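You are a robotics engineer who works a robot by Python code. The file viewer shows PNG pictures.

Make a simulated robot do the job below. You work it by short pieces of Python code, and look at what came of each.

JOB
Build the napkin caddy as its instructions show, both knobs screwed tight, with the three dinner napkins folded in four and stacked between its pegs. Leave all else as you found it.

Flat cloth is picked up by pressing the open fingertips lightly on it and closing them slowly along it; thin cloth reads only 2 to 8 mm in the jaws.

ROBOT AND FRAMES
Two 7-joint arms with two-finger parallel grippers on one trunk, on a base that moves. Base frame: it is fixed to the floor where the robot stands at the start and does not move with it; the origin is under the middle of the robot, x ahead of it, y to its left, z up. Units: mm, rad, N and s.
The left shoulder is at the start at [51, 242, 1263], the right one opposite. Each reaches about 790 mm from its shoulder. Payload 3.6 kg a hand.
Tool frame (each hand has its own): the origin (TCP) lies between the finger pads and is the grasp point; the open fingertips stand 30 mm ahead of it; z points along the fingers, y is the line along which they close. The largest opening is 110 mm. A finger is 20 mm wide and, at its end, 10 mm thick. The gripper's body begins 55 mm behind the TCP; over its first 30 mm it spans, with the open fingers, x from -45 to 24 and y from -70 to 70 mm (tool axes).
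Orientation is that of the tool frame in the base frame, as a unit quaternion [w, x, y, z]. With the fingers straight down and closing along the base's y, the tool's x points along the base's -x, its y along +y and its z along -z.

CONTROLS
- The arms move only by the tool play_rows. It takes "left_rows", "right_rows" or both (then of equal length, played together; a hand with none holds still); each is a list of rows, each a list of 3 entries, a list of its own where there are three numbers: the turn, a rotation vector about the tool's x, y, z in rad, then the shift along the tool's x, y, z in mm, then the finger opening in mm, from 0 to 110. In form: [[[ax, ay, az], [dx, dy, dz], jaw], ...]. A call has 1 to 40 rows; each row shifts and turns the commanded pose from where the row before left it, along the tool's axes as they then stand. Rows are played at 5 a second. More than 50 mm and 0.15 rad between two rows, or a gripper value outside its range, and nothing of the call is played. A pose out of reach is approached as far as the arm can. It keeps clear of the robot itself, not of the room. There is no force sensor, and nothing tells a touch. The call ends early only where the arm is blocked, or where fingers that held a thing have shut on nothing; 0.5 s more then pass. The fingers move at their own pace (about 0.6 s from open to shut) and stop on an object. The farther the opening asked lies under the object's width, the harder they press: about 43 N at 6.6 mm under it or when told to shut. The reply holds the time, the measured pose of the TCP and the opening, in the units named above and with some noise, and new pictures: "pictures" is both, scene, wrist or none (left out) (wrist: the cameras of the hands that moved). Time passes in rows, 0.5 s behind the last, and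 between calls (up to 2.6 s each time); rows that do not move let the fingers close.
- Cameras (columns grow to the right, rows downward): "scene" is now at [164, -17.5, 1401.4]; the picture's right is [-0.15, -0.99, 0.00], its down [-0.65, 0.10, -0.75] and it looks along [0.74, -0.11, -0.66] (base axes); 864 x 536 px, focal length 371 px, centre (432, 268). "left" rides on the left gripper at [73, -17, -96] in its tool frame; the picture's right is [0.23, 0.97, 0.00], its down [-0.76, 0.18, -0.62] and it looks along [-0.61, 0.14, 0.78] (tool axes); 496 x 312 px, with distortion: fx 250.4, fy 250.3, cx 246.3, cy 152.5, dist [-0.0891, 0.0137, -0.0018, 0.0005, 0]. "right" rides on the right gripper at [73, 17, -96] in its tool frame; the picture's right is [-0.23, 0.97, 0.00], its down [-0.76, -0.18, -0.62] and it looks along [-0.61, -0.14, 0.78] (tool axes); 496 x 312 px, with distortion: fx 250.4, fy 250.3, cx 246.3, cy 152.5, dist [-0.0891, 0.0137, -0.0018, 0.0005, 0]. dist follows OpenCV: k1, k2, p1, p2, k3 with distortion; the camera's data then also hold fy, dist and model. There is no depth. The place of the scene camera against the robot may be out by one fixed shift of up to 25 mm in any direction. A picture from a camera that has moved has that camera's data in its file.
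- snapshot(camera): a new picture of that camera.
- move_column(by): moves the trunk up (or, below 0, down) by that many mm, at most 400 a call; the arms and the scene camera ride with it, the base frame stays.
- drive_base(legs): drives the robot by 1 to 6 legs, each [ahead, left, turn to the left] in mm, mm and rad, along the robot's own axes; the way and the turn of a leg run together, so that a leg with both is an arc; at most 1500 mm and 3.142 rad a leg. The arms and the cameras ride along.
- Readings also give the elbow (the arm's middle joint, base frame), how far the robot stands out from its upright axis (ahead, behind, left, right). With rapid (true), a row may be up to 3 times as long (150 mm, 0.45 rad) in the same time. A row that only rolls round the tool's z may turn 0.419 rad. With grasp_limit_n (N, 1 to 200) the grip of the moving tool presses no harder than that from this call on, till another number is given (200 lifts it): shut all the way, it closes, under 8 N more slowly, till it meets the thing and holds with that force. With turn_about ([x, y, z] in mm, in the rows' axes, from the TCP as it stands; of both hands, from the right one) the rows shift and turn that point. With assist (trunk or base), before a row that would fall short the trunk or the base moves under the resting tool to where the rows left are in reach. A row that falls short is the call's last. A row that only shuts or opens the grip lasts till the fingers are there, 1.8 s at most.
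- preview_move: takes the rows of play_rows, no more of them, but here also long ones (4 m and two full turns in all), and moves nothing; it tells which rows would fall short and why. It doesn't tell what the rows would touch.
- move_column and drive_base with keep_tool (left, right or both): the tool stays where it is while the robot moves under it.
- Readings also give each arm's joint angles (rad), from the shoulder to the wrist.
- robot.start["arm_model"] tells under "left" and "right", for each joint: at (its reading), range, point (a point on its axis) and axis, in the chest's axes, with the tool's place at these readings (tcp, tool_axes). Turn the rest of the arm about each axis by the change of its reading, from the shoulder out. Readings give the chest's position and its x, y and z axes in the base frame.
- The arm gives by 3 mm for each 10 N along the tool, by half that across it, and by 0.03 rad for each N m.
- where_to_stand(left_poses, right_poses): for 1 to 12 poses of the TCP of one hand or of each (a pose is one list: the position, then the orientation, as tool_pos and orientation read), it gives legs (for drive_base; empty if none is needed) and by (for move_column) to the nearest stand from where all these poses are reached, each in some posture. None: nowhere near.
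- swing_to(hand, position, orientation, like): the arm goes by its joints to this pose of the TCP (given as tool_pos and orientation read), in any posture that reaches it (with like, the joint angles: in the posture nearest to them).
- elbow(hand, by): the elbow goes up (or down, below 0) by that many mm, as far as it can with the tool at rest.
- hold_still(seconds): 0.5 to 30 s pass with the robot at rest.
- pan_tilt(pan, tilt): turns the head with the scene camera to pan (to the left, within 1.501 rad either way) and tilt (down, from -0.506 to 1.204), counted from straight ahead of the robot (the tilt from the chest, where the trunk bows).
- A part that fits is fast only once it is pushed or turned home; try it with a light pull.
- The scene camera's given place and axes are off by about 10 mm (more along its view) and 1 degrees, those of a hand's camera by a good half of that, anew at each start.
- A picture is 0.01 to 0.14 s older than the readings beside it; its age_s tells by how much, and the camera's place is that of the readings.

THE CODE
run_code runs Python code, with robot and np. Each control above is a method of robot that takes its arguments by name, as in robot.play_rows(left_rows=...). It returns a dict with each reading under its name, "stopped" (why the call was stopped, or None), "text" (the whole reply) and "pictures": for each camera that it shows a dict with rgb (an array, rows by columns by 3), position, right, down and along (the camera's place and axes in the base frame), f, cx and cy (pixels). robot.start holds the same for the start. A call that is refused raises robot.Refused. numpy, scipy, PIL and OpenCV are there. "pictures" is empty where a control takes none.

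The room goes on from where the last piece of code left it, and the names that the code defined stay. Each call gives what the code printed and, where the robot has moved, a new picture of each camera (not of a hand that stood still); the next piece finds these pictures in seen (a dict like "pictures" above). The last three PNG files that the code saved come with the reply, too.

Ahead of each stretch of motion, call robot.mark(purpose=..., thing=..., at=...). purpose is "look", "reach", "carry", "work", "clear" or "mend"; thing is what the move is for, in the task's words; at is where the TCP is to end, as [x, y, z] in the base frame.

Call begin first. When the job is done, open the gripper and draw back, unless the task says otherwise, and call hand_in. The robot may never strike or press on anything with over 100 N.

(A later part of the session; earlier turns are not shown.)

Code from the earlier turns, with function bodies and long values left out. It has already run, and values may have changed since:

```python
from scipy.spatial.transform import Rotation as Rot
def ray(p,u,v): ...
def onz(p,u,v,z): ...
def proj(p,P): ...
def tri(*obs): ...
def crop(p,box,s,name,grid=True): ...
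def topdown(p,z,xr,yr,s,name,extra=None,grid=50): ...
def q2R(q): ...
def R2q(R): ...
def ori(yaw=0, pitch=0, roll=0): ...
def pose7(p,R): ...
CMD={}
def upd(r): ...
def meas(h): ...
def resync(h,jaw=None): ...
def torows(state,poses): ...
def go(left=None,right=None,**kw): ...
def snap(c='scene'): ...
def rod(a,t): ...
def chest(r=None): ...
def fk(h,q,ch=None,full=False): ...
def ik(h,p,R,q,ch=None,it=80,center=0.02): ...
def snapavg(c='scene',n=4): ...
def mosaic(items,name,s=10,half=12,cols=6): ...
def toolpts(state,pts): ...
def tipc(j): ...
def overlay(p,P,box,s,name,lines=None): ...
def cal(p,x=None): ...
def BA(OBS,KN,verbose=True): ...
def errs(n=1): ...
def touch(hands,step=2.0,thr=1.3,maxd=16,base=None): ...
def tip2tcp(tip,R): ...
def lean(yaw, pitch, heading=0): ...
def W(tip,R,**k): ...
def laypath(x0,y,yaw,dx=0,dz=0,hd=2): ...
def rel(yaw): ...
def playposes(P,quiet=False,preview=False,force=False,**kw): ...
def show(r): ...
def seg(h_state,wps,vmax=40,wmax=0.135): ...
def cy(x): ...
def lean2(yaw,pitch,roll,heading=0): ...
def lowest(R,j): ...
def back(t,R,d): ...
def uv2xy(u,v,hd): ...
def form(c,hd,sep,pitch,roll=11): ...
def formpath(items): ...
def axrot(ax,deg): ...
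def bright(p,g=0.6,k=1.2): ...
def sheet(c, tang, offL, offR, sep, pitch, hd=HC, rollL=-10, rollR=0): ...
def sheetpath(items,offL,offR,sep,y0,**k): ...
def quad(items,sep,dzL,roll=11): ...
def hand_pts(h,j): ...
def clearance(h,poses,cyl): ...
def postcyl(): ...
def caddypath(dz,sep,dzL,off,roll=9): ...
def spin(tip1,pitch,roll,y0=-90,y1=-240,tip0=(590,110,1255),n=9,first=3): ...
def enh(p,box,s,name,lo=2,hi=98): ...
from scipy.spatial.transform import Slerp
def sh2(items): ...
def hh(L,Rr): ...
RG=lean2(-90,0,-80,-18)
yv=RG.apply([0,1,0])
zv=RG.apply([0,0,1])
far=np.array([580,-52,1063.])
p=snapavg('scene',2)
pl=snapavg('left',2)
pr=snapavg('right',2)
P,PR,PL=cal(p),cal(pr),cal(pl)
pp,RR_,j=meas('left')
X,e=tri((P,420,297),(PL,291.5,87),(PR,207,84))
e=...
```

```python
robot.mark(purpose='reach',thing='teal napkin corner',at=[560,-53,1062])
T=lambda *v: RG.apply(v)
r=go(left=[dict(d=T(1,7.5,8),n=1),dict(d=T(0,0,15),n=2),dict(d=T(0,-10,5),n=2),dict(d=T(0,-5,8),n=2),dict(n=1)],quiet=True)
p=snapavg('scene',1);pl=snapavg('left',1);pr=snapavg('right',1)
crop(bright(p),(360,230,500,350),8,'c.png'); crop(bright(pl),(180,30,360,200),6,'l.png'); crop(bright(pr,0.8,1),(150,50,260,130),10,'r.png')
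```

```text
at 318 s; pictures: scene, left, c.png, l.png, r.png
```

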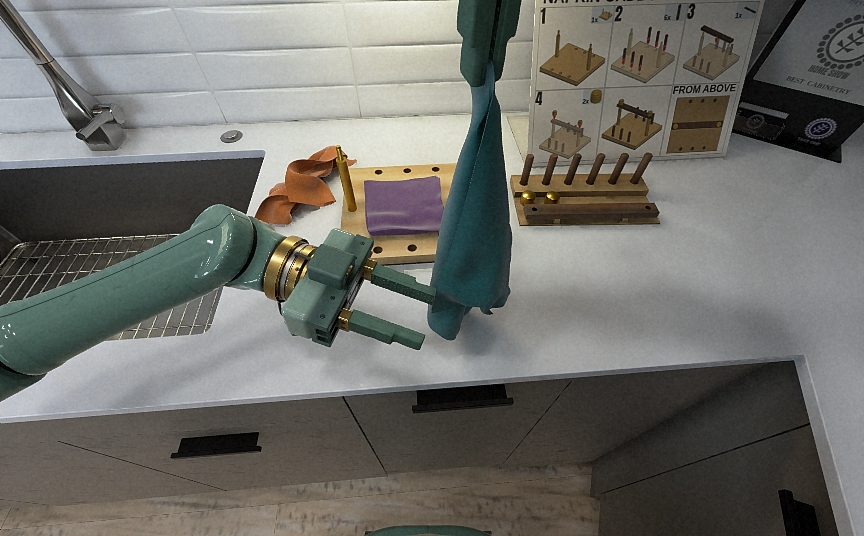

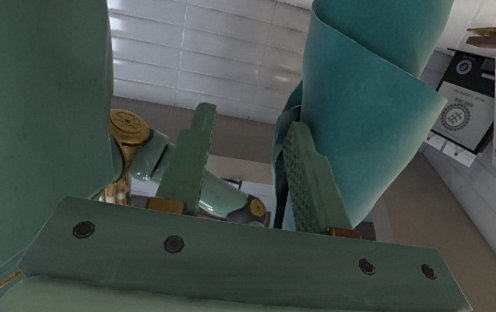

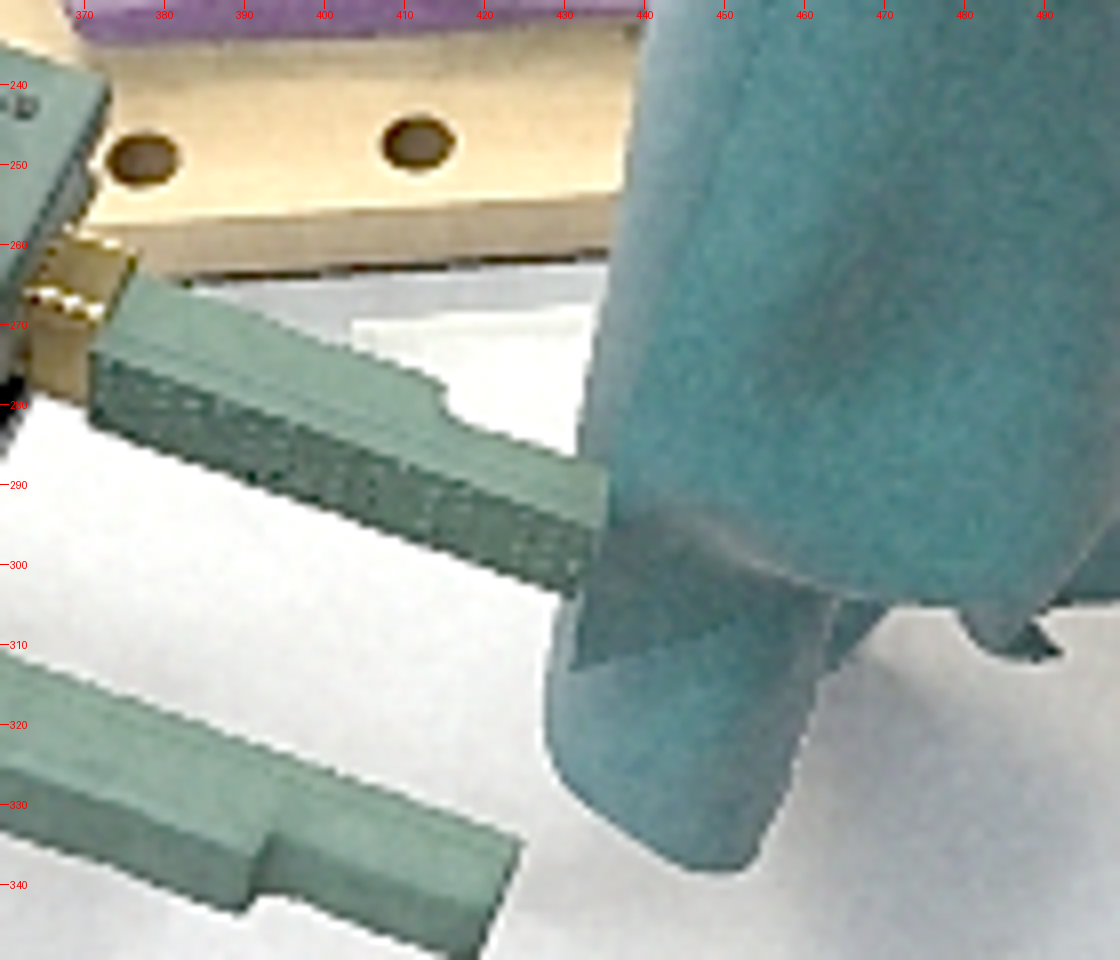

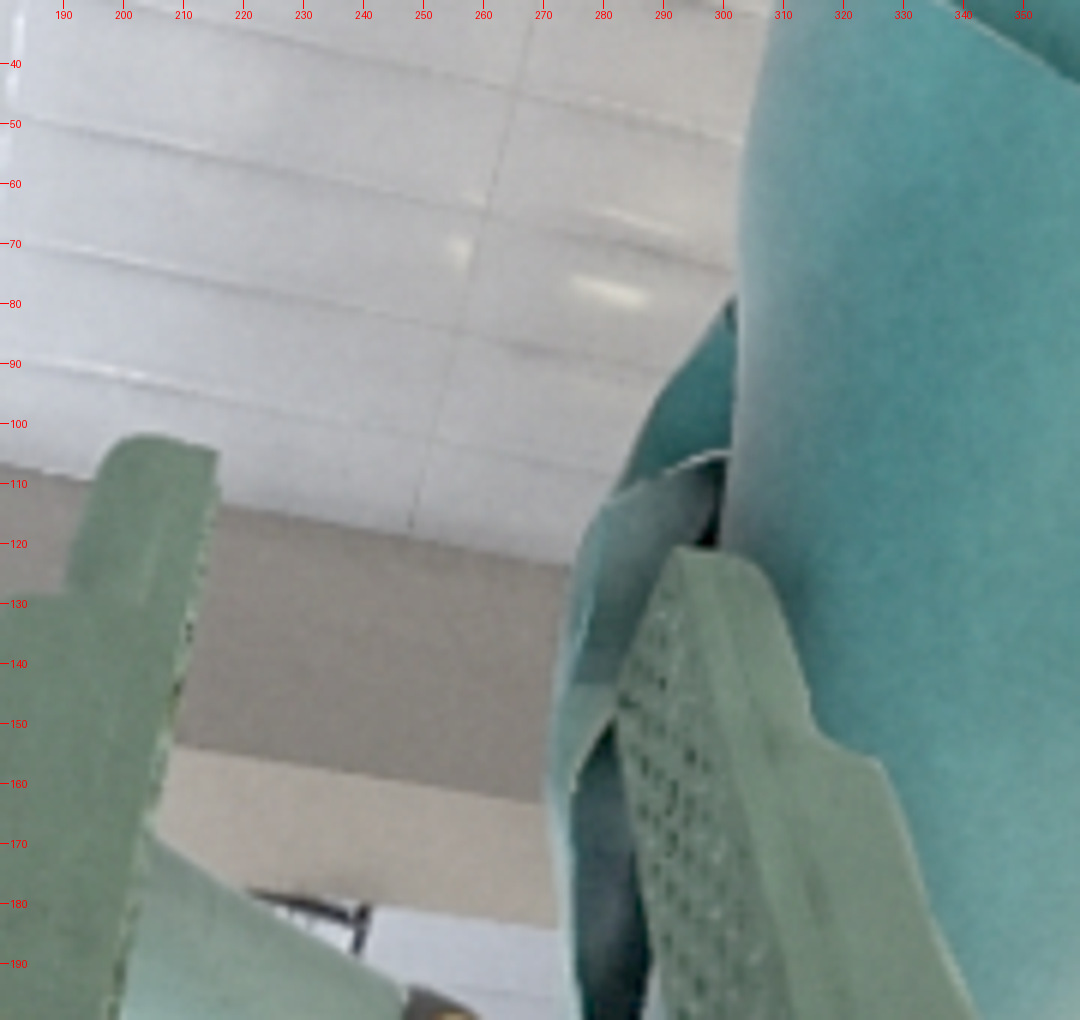

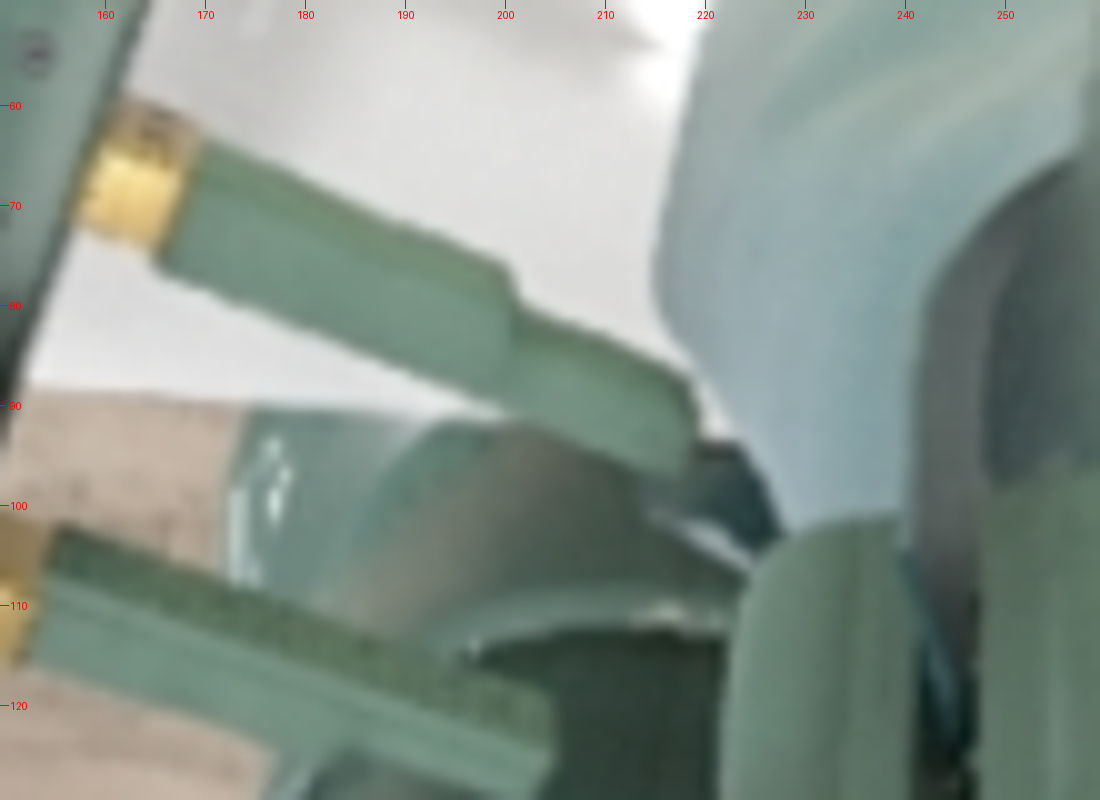

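```python
robot.mark(purpose='mend',thing='teal napkin (open its roll)',at=[625,-110,1285])
def tilt(yaw,t):  # tool -x dips by t degrees
    return lean2(yaw,0,0,0)*Rot.from_euler('y',t,degrees=True)
print(tilt(150,38).apply([[-1,0,0],[0,0,1]]))
RR0=CMD['right'][1]; tR0=CMD['right'][0]+RR0.apply([0,0,30])
RR1=tilt(155,38); tR1=np.array([640,-125,1262.]); N=8
Rr=[W(tR0+(tR1-tR0)*i/N,Slerp([0,1],Rot.concatenate([RR0,RR1]))(i/N),n=1) for i in range(1,N+1)]
L=[dict(d=T(0,3,-50),n=2)]
go(left=L,right=Rr,preview=True)
```

```text
[[-0.68  0.39 -0.62]
 [ 0.53 -0.31 -0.79]]
every row is in reach
at 318 s; pictures: scene
```

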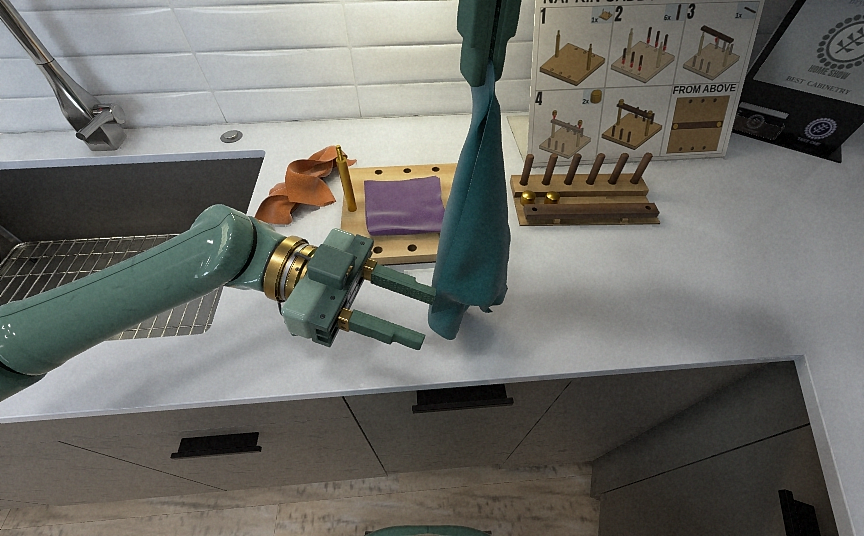

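```python
r=go(left=L,right=Rr)
r=upd(robot.hold_still(seconds=1.5))
p=snapavg('scene',1); crop(bright(p,0.6,1.1),(280,40,640,400),3.4,'c.png')
pl=snapavg('left',1); crop(bright(pl,0.5,1.2),(150,0,430,220),4,'l.png')
pr=snapavg('right',1); crop(bright(pr,0.5,1.2),(120,0,400,220),4,'r.png')
```

```text
left [ 569.5   -3.3 1070.7] open 43.0 err [ 0.8 -0.7  1. ] ang 0.004 q [0.834, 0.829, -1.035, 1.902, 2.677, -1.152, -1.082] elb [434.0, 389.8, 1104.9]
right [ 622.2 -115.2 1286.4] open 1.8 err [-1.1  2.   0.8] ang 0.007 q [2.33, 0.239, -1.648, 1.92, 2.386, -2.18, -0.363] elb [500.1, -353.9, 1454.0]
t 320.7 stopped None
at 324 s; pictures: scene, right, left, c.png, l.png, r.png
```

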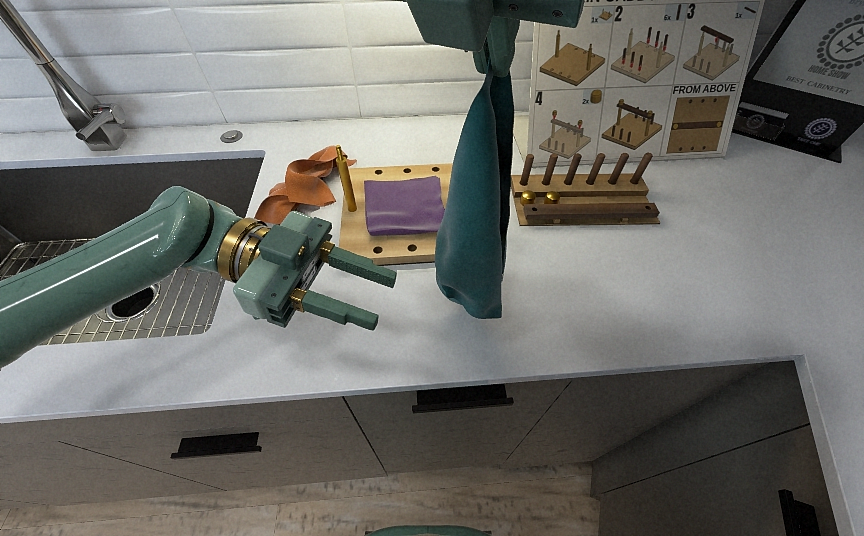

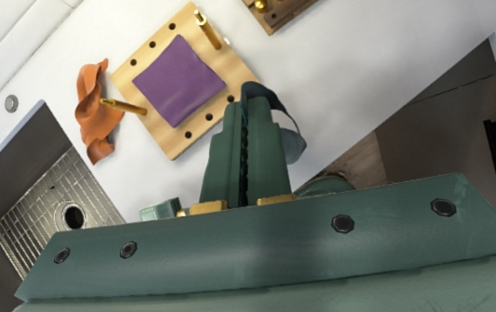

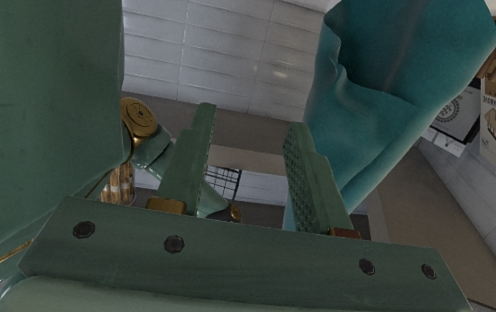

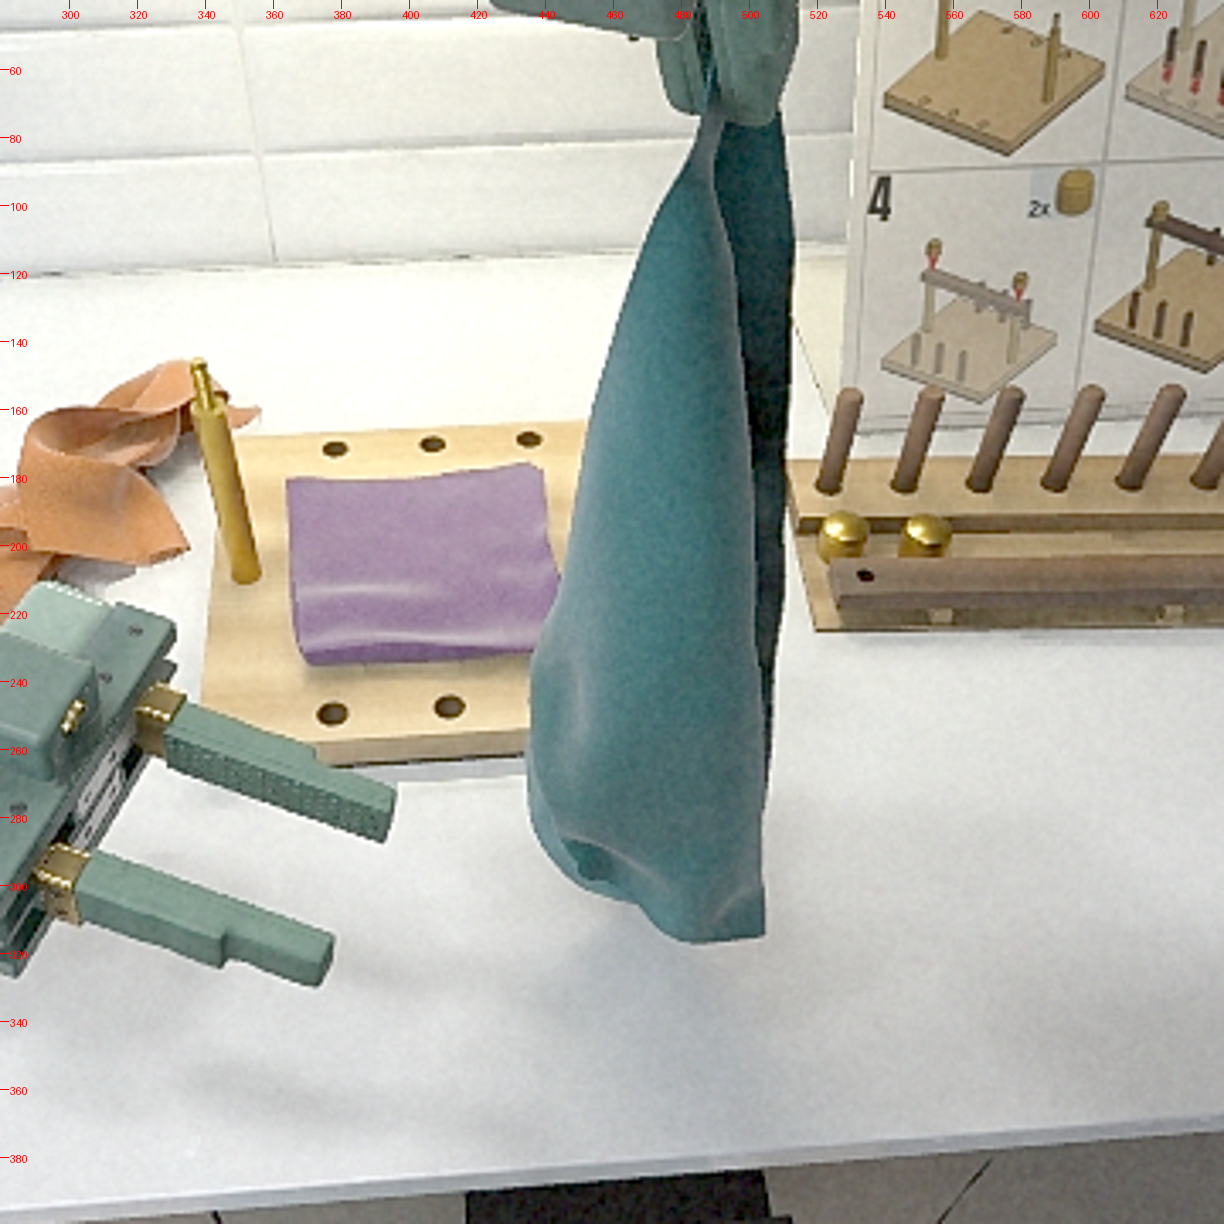

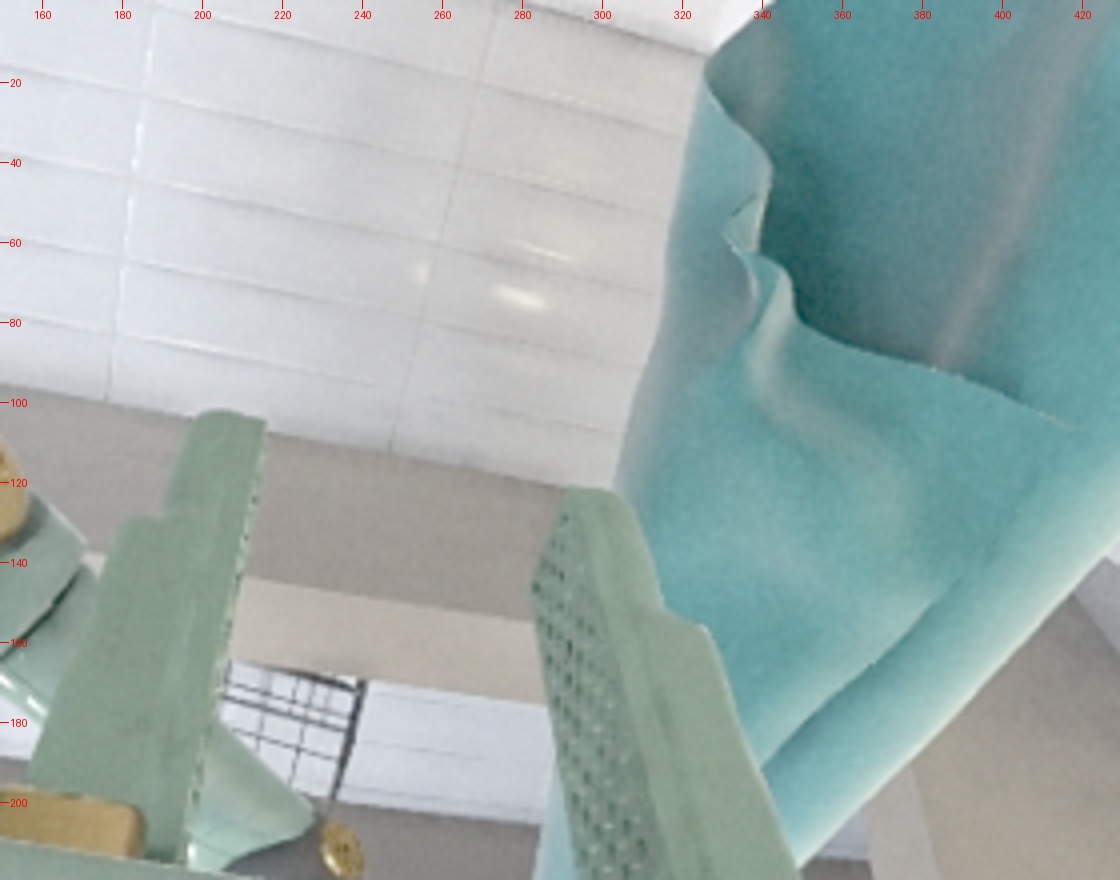

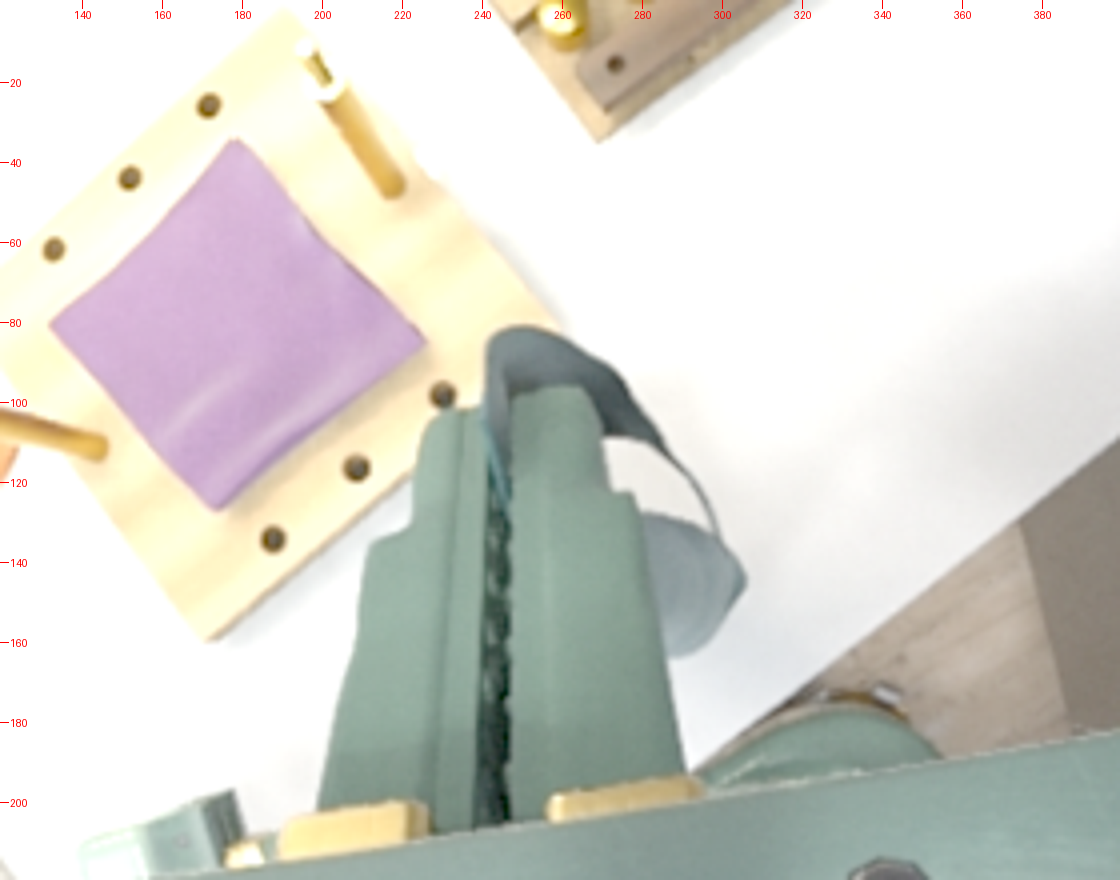

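```python
RR0=CMD['right'][1]; tR0=CMD['right'][0]+RR0.apply([0,0,30])
for yaw,t,tip in [(175,-28,[590,-135,1255.]),(165,-28,[590,-135,1250.]),(150,-30,[600,-135,1250.])]:
    RR1=tilt(yaw,t); tR1=np.array(tip); N=9
    Rr=[W(tR0+(tR1-tR0)*i/N,Slerp([0,1],Rot.concatenate([RR0,RR1]))(i/N),n=1) for i in range(1,N+1)]
    print(yaw,t,(tR1-RR1.apply([0,0,220])).round()); go(right=Rr,preview=True)
```

```text
175 -28 [ 693. -144. 1449.]
right hand would fall short: row 6, 7, 8, 9 (row 6: joint 5 at its end (1 is at the shoulder); short by 3.0 mm and 0.14 rad; another posture of the arm reaches the last pose; with assist the robot looks for a place from which the rows are in reach)
165 -28 [ 690. -162. 1444.]
right hand would fall short: row 6, 7, 8, 9 (row 6: joint 5 at its end (1 is at the shoulder); short by 2.0 mm and 0.087 rad; another posture of the arm reaches the last pose; with assist the robot looks for a place from which the rows are in reach)
150 -30 [ 695. -190. 1441.]
right hand would fall short: row 6, 7, 8, 9 (row 6: joint 5 at its end (1 is at the shoulder); short by 2.0 mm and 0.052 rad; another posture of the arm reaches the last pose; with assist the robot looks for a place from which the rows are in reach)
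at 324 s; pictures: scene
```

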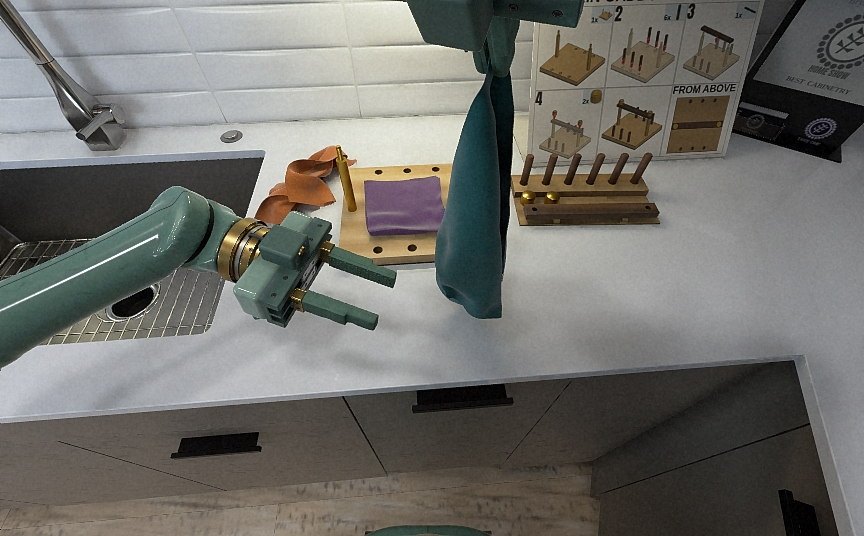

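```python
for yaw,t,tip in [(140,-30,[590,-125,1252.]),(130,-32,[590,-125,1252.]),(120,-35,[590,-125,1252.])]:
  for pt in (0,10):
    RR1=axrot([0,1,0],-pt)*tilt(yaw,t); tR1=np.array(tip); N=10
    Rr=[W(tR0+(tR1-tR0)*i/N,Slerp([0,1],Rot.concatenate([RR0,RR1]))(i/N),n=1) for i in range(1,N+1)]
    print(yaw,t,pt,(tR1-RR1.apply([0,0,220])).round()); go(right=Rr,preview=True)
```

```text
140 -30 0 [ 674. -196. 1443.]
right hand would fall short: row 8, 9, 10 (row 8: joint 5 at its end (1 is at the shoulder); short by 3.0 mm and 0.105 rad; another posture of the arm reaches the last pose; with assist the robot looks for a place from which the rows are in reach)
140 -30 10 [ 640. -196. 1454.]
right hand would fall short: row 10 (row 10: joint 5 at its end (1 is at the shoulder); short by 4.0 mm and 0.087 rad; another posture of the arm reaches the last pose; with assist the robot looks for a place from which the rows are in reach)
130 -32 0 [ 665. -214. 1439.]
right hand would fall short: row 8, 9, 10 (row 8: joint 5 at its end (1 is at the shoulder); short by 3.0 mm and 0.105 rad; another posture of the arm reaches the last pose; with assist the robot looks for a place from which the rows are in reach)
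130 -32 10 [ 631. -214. 1449.]
every row is in reach
120 -35 0 [ 653. -234. 1432.]
every row is in reach
120 -35 10 [ 621. -234. 1440.]
every row is in reach
at 324 s; pictures: scene
```

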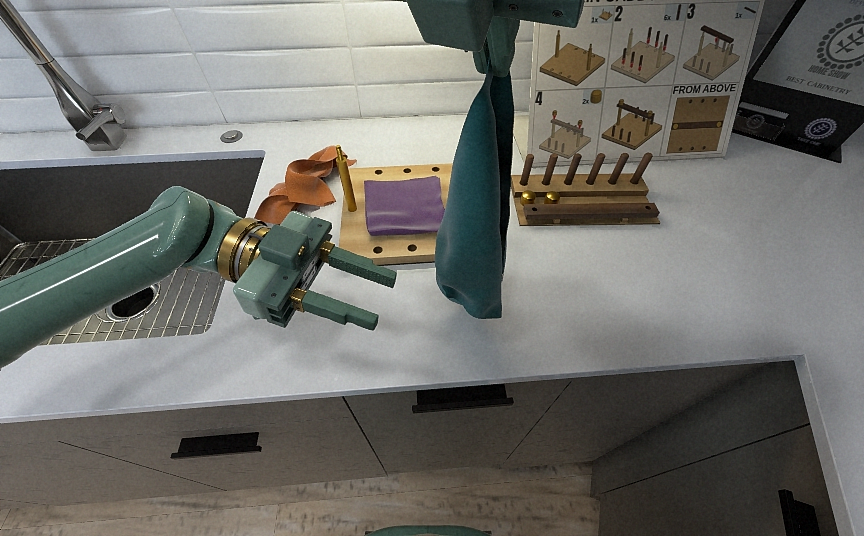

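```python
robot.mark(purpose='mend',thing='teal napkin (open its roll)',at=[592,-138,1278])
RR1=axrot([0,1,0],-15)*tilt(130,-32); tR1=np.array([595,-125,1252.]); N=10
Rr=[W(tR0+(tR1-tR0)*i/N,Slerp([0,1],Rot.concatenate([RR0,RR1]))(i/N),n=1) for i in range(1,N+1)]
r=go(right=Rr)
r=upd(robot.hold_still(seconds=1.5))
p=snapavg('scene',1); crop(bright(p,0.6,1.1),(280,40,640,400),3.4,'c.png')
pl=snapavg('left',1); crop(bright(pl,0.5,1.2),(150,0,430,220),4,'l.png')
pr=snapavg('right',1); crop(bright(pr,0.5,1.2),(120,0,400,220),4,'r.png')
```

```text
left [ 569.6   -3.8 1070.6] open 43.0 err [ 0.9 -1.2  0.9] ang 0.004 q [0.834, 0.829, -1.035, 1.902, 2.677, -1.15, -1.082] elb [434.0, 389.8, 1104.9]
right [ 596.6 -136.3 1280.8] open 1.8 err [-1.7  0.9  1.6] ang 0.010 q [2.016, 0.614, -1.4, 1.806, 2.745, -1.799, -0.489] elb [506.9, -464.0, 1362.1]
t 326.6 stopped None
at 330 s; pictures: scene, right, c.png, l.png, r.png
```

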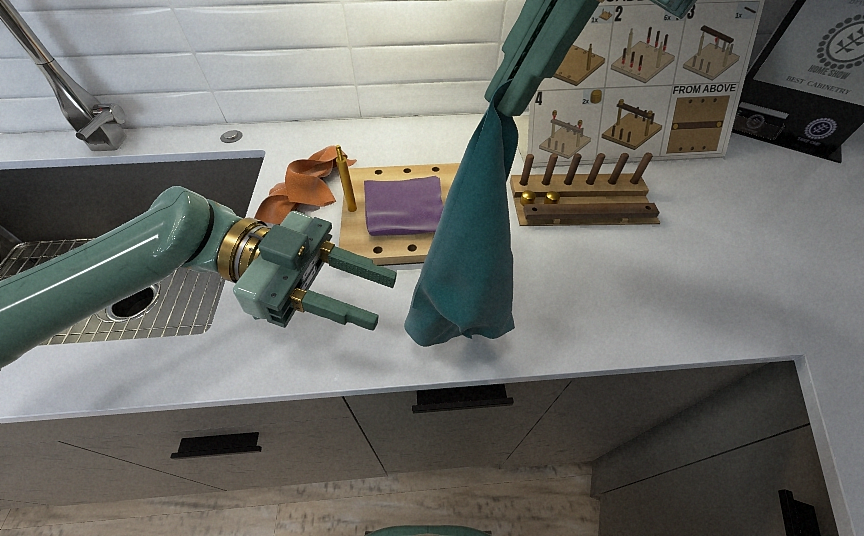

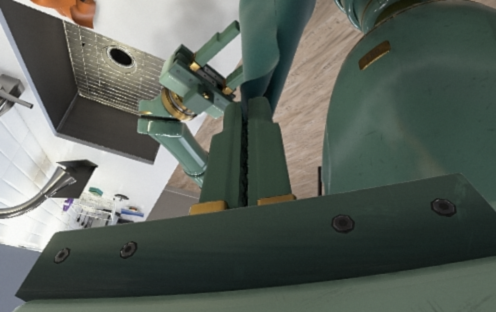

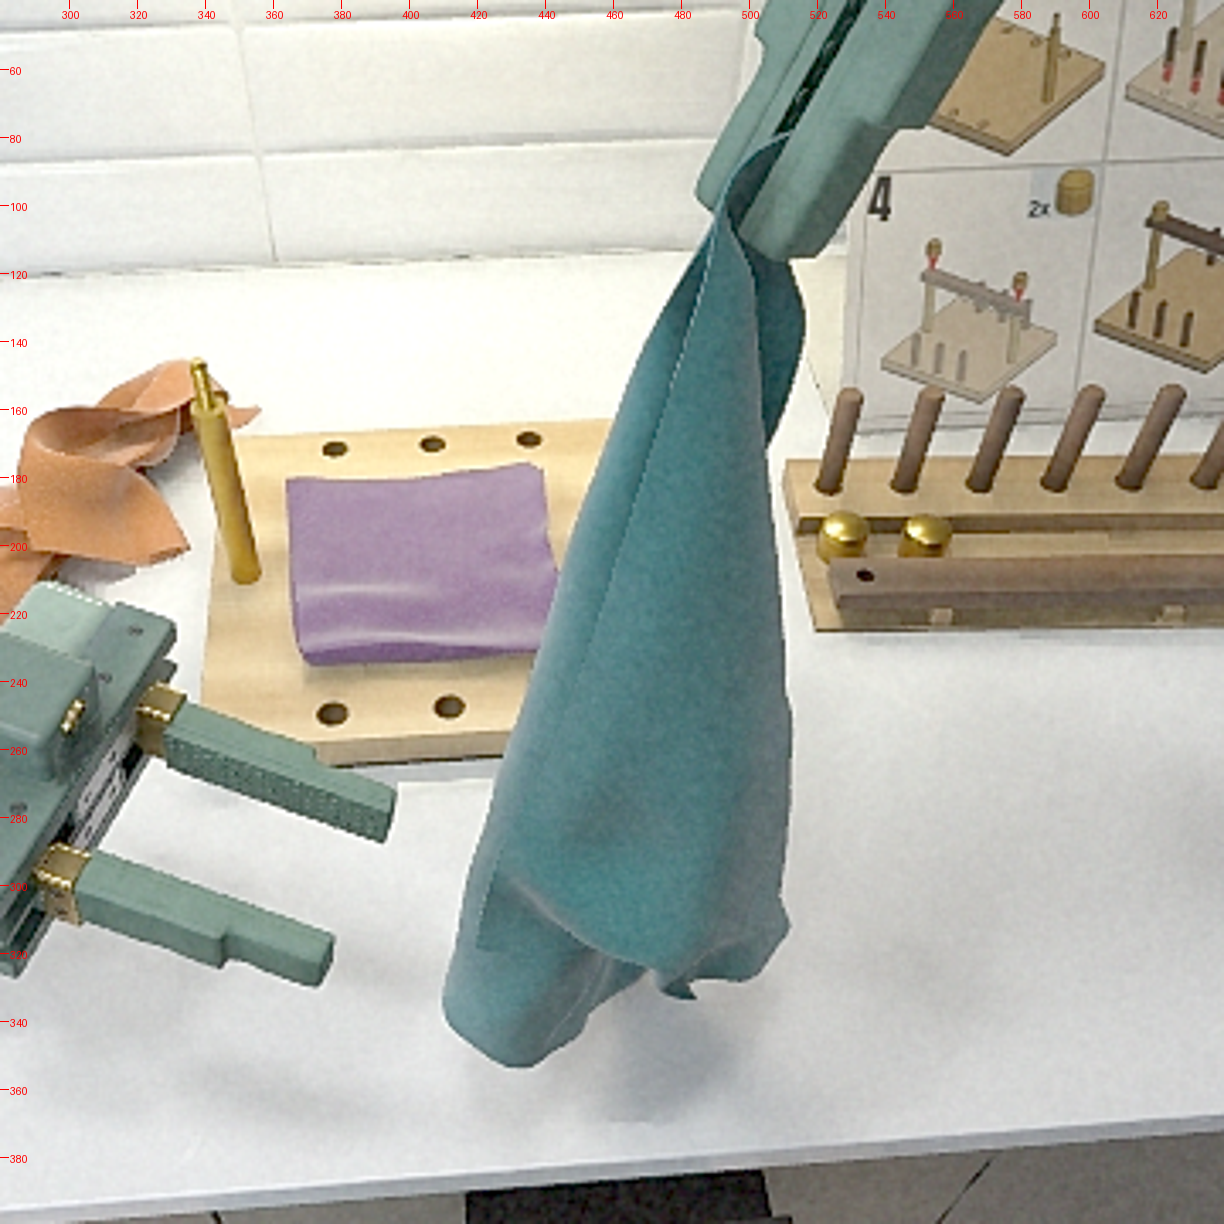

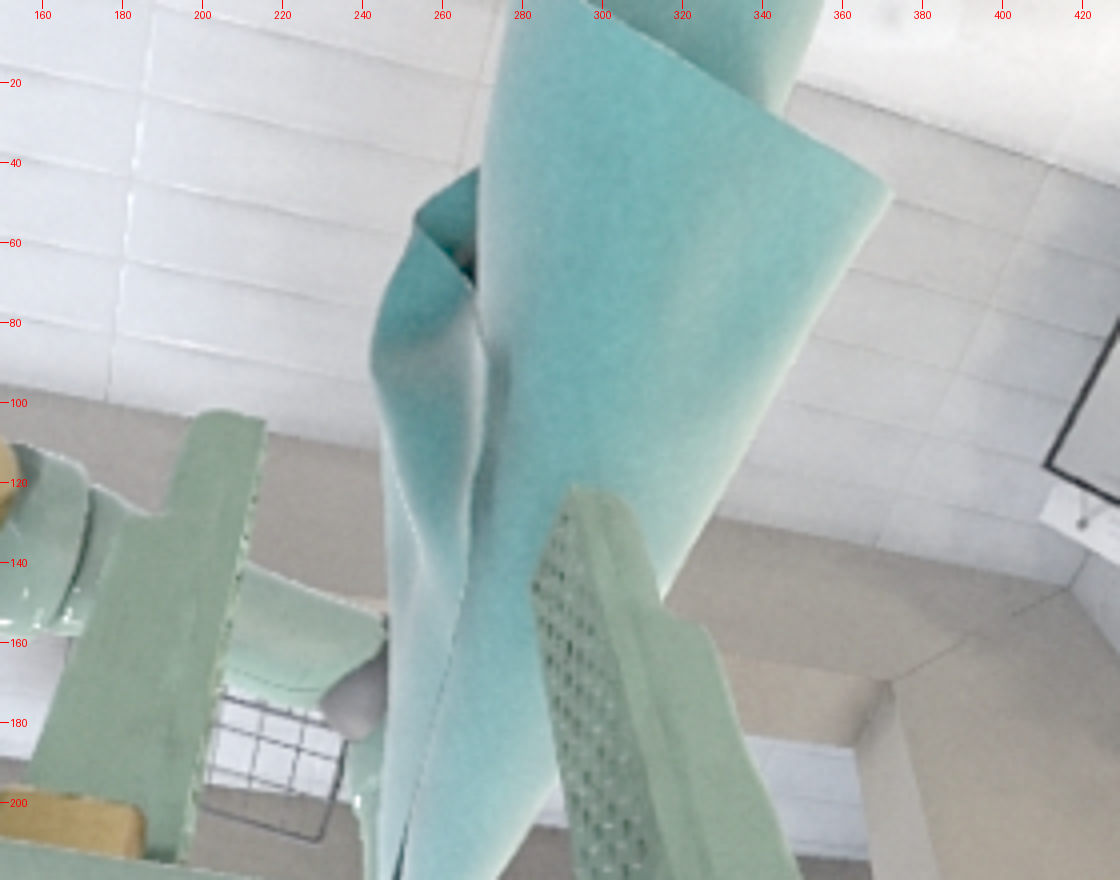

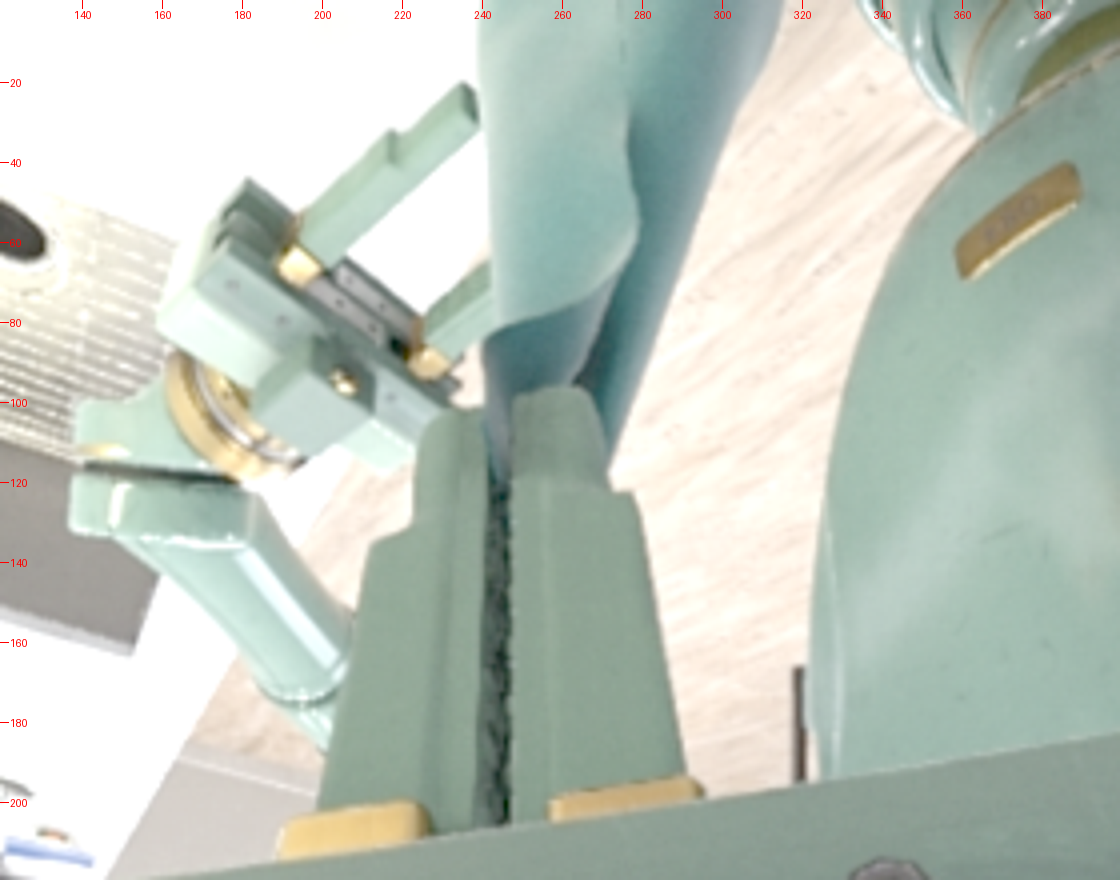

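```python
p=snapavg('scene',4);pl=snapavg('left',4)
P,PL=cal(p),cal(pl)
enh(p,(400,70,540,360),4.2,'c.png',1,55); enh(pl,(230,30,310,225),6,'l.png',1,80)
print(tri((P,420,318),(PL,271,86)))
```

```text
(array([ 555.3,  -65.3, 1045.2]), [5.0, 5.0])
at 330 s; pictures: c.png, l.png
```

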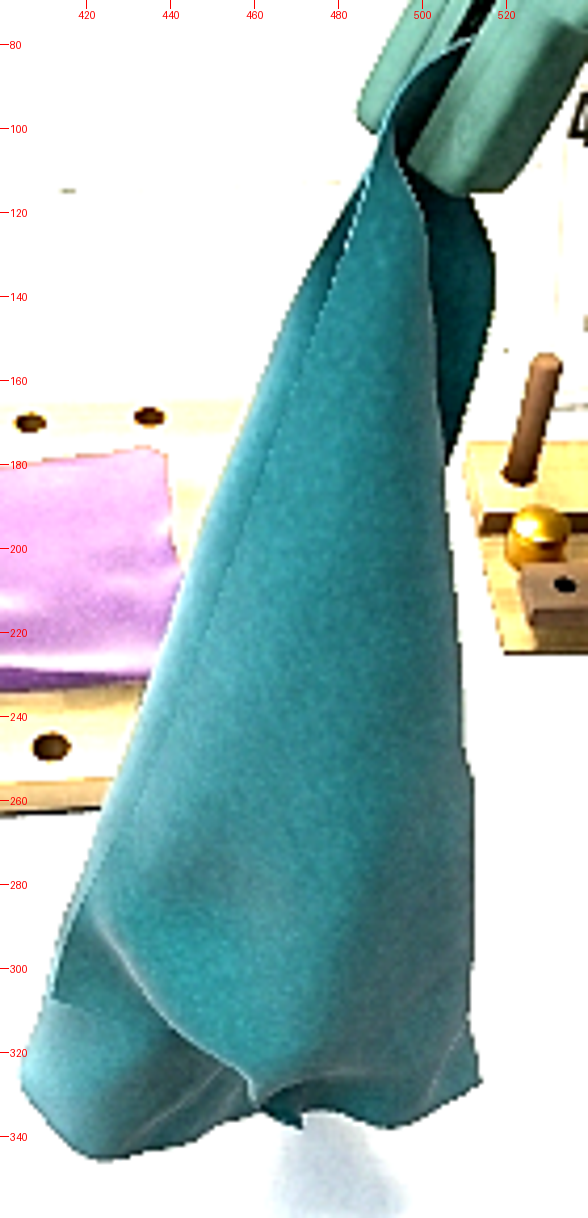

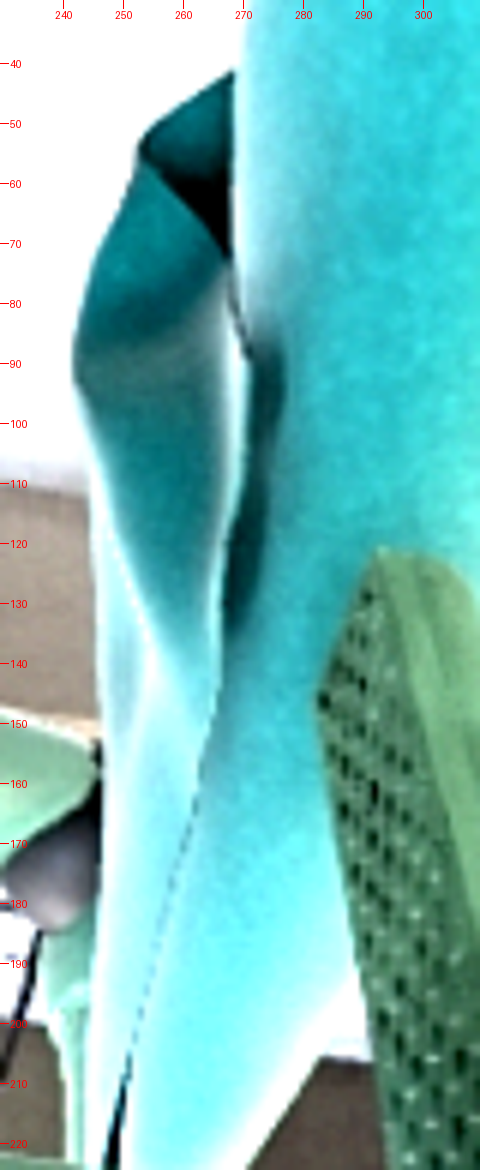

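```python
r=upd(robot.hold_still(seconds=3.0))
p=snapavg('scene',1);pl=snapavg('left',1)
P,PL=cal(p),cal(pl)
enh(p,(390,260,480,360),9,'c.png',1,55); enh(pl,(230,30,310,165),8,'l.png',1,80)
p2=snapavg('scene',1); print(np.abs(p2['rgb'][260:360,390:520].astype(int)-p['rgb'][260:360,390:520]).max(2).__gt__(50).sum())
```

```text
0
at 333 s; pictures: scene, c.png, l.png
```

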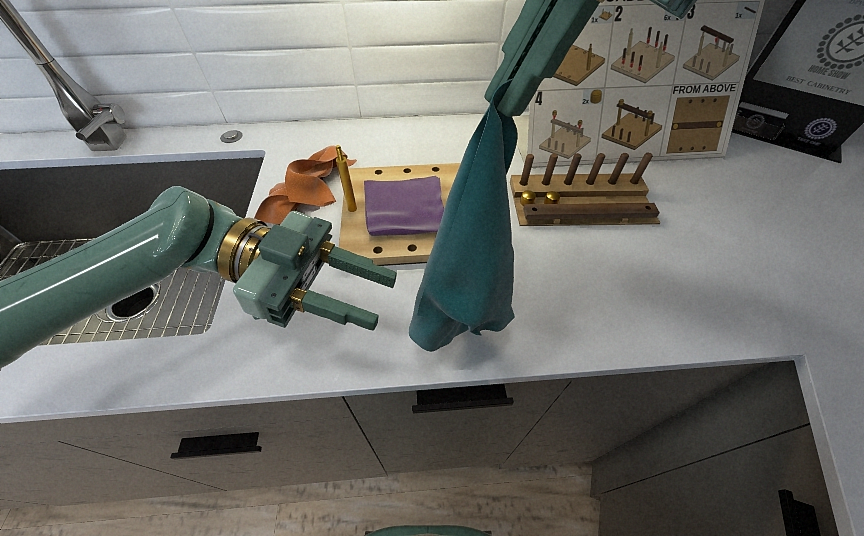

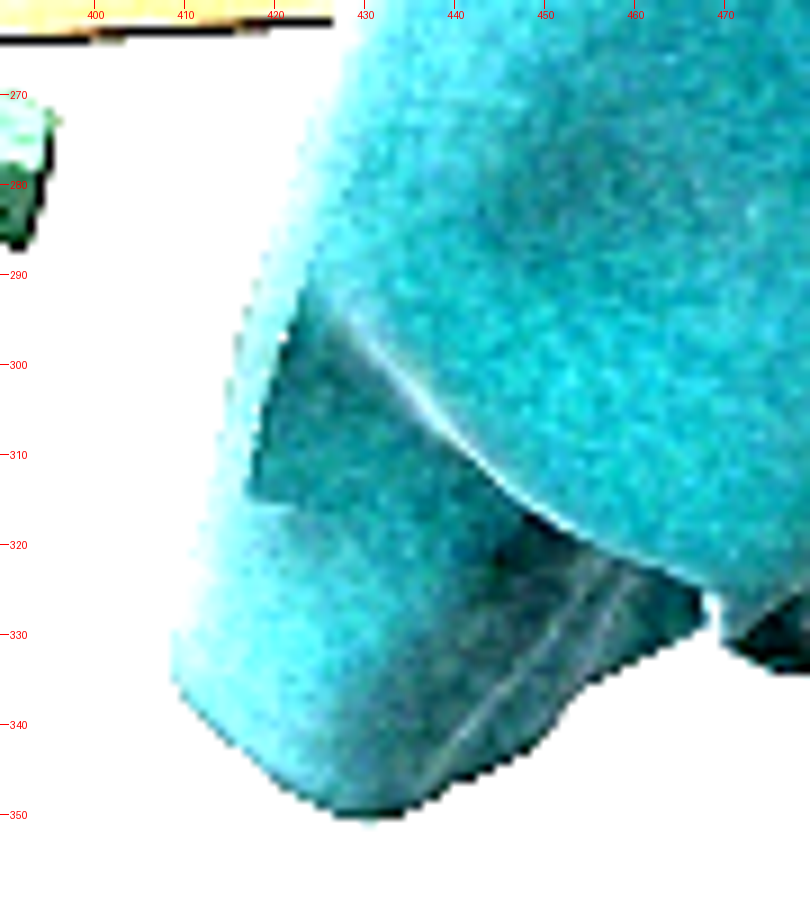

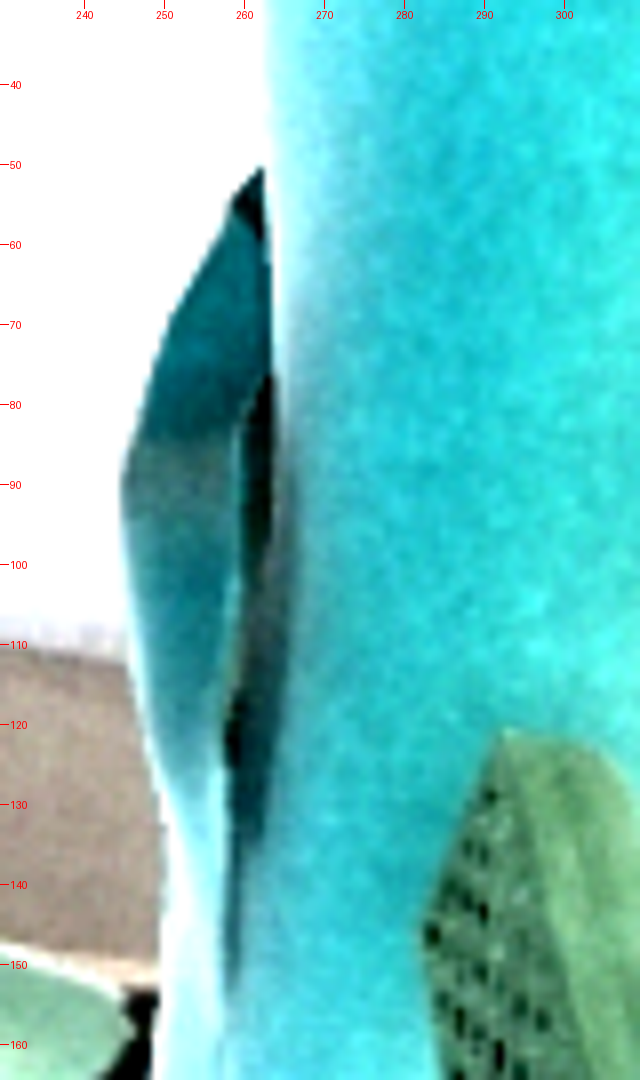

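```python
pp,RR_,j=meas('left')
X,e=tri((P,417,314.5),(PL,260,83)); print('T1',X,e,RR_.inv().apply(X-pp).round(1))
for v in (100,110,120,130,140,150):
    u=np.interp(v,[83,100,110,120,135,150],[260,259.8,259,257.5,257.7,257.5])
    best=min([(tri((P,np.interp(sv,[260,270,280,292,300,314],[436,432,428,423,420.5,417]),sv),(PL,u,v)),sv) for sv in np.arange(255,315,1.)],key=lambda a:a[0][1][0])
    print(v,best,RR_.inv().apply(best[0][0]-pp).round(1))
```

```text
T1 [ 552.5  -62.3 1047.3] [0.0, 0.0] [12.3  2.  64.3]
100 ((array([ 554.7,  -64.4, 1058.8]), [0.2, 0.2]), np.float64(307.0)) [ 0.8  4.8 63.6]
110 ((array([ 555.8,  -65.9, 1066.3]), [0.1, 0.1]), np.float64(302.0)) [-6.8  6.3 63.4]
120 ((array([ 556.4,  -67.5, 1074.3]), [0.0, 0.0]), np.float64(297.0)) [-14.9   7.4  63.3]
130 ((array([ 558.1,  -69.6, 1082.5]), [0.1, 0.1]), np.float64(291.0)) [-23.2   9.7  63.3]
140 ((array([ 559.8,  -72.6, 1091.6]), [0.0, 0.0]), np.float64(284.0)) [-32.6  12.3  64. ]
150 ((array([ 561.6,  -75.8, 1101.5]), [0.2, 0.2]), np.float64(276.0)) [-42.8  15.   64.7]
at 333 s; pictures: none, as the robot has not moved
```

```python
robot.mark(purpose='reach',thing='teal napkin corner',at=[548,-45,1062])
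RG2=RG*Rot.from_euler('z',-12.4,degrees=True)
T1=X.copy(); T=lambda *v: RG2.apply(v); jj=30
def wp(up,lat,dep,**k): return W(T1+T(-up,lat-jj/2,dep),RG2,**k)
L=[wp(42,7,-18,j=jj,n=3),wp(42,7,1,n=2),wp(26,5,9,n=2),wp(8,3,17,n=2),wp(22,2,22,n=2),wp(11,0,27,n=2),dict(n=1)]
r=go(left=L)
p=snapavg('scene',1);pl=snapavg('left',1)
crop(bright(p),(360,250,500,370),8,'c.png'); crop(bright(pl),(180,30,360,200),6,'l.png')
```

```text
left [ 541.5  -58.9 1062.7] open 29.9 err [ 0.5 -0.9  1.1] ang 0.004 q [0.894, 0.747, -1.192, 1.977, 2.531, -0.92, -0.876] elb [453.0, 369.1, 1098.0]
right [ 596.8 -135.9 1281. ] open 1.8 err [-1.5  1.3  1.8] ang 0.012 q [2.019, 0.613, -1.4, 1.805, 2.749, -1.801, -0.487] elb [506.8, -463.9, 1362.1]
t 335.8 stopped None
at 336 s; pictures: scene, left, c.png, l.png
```

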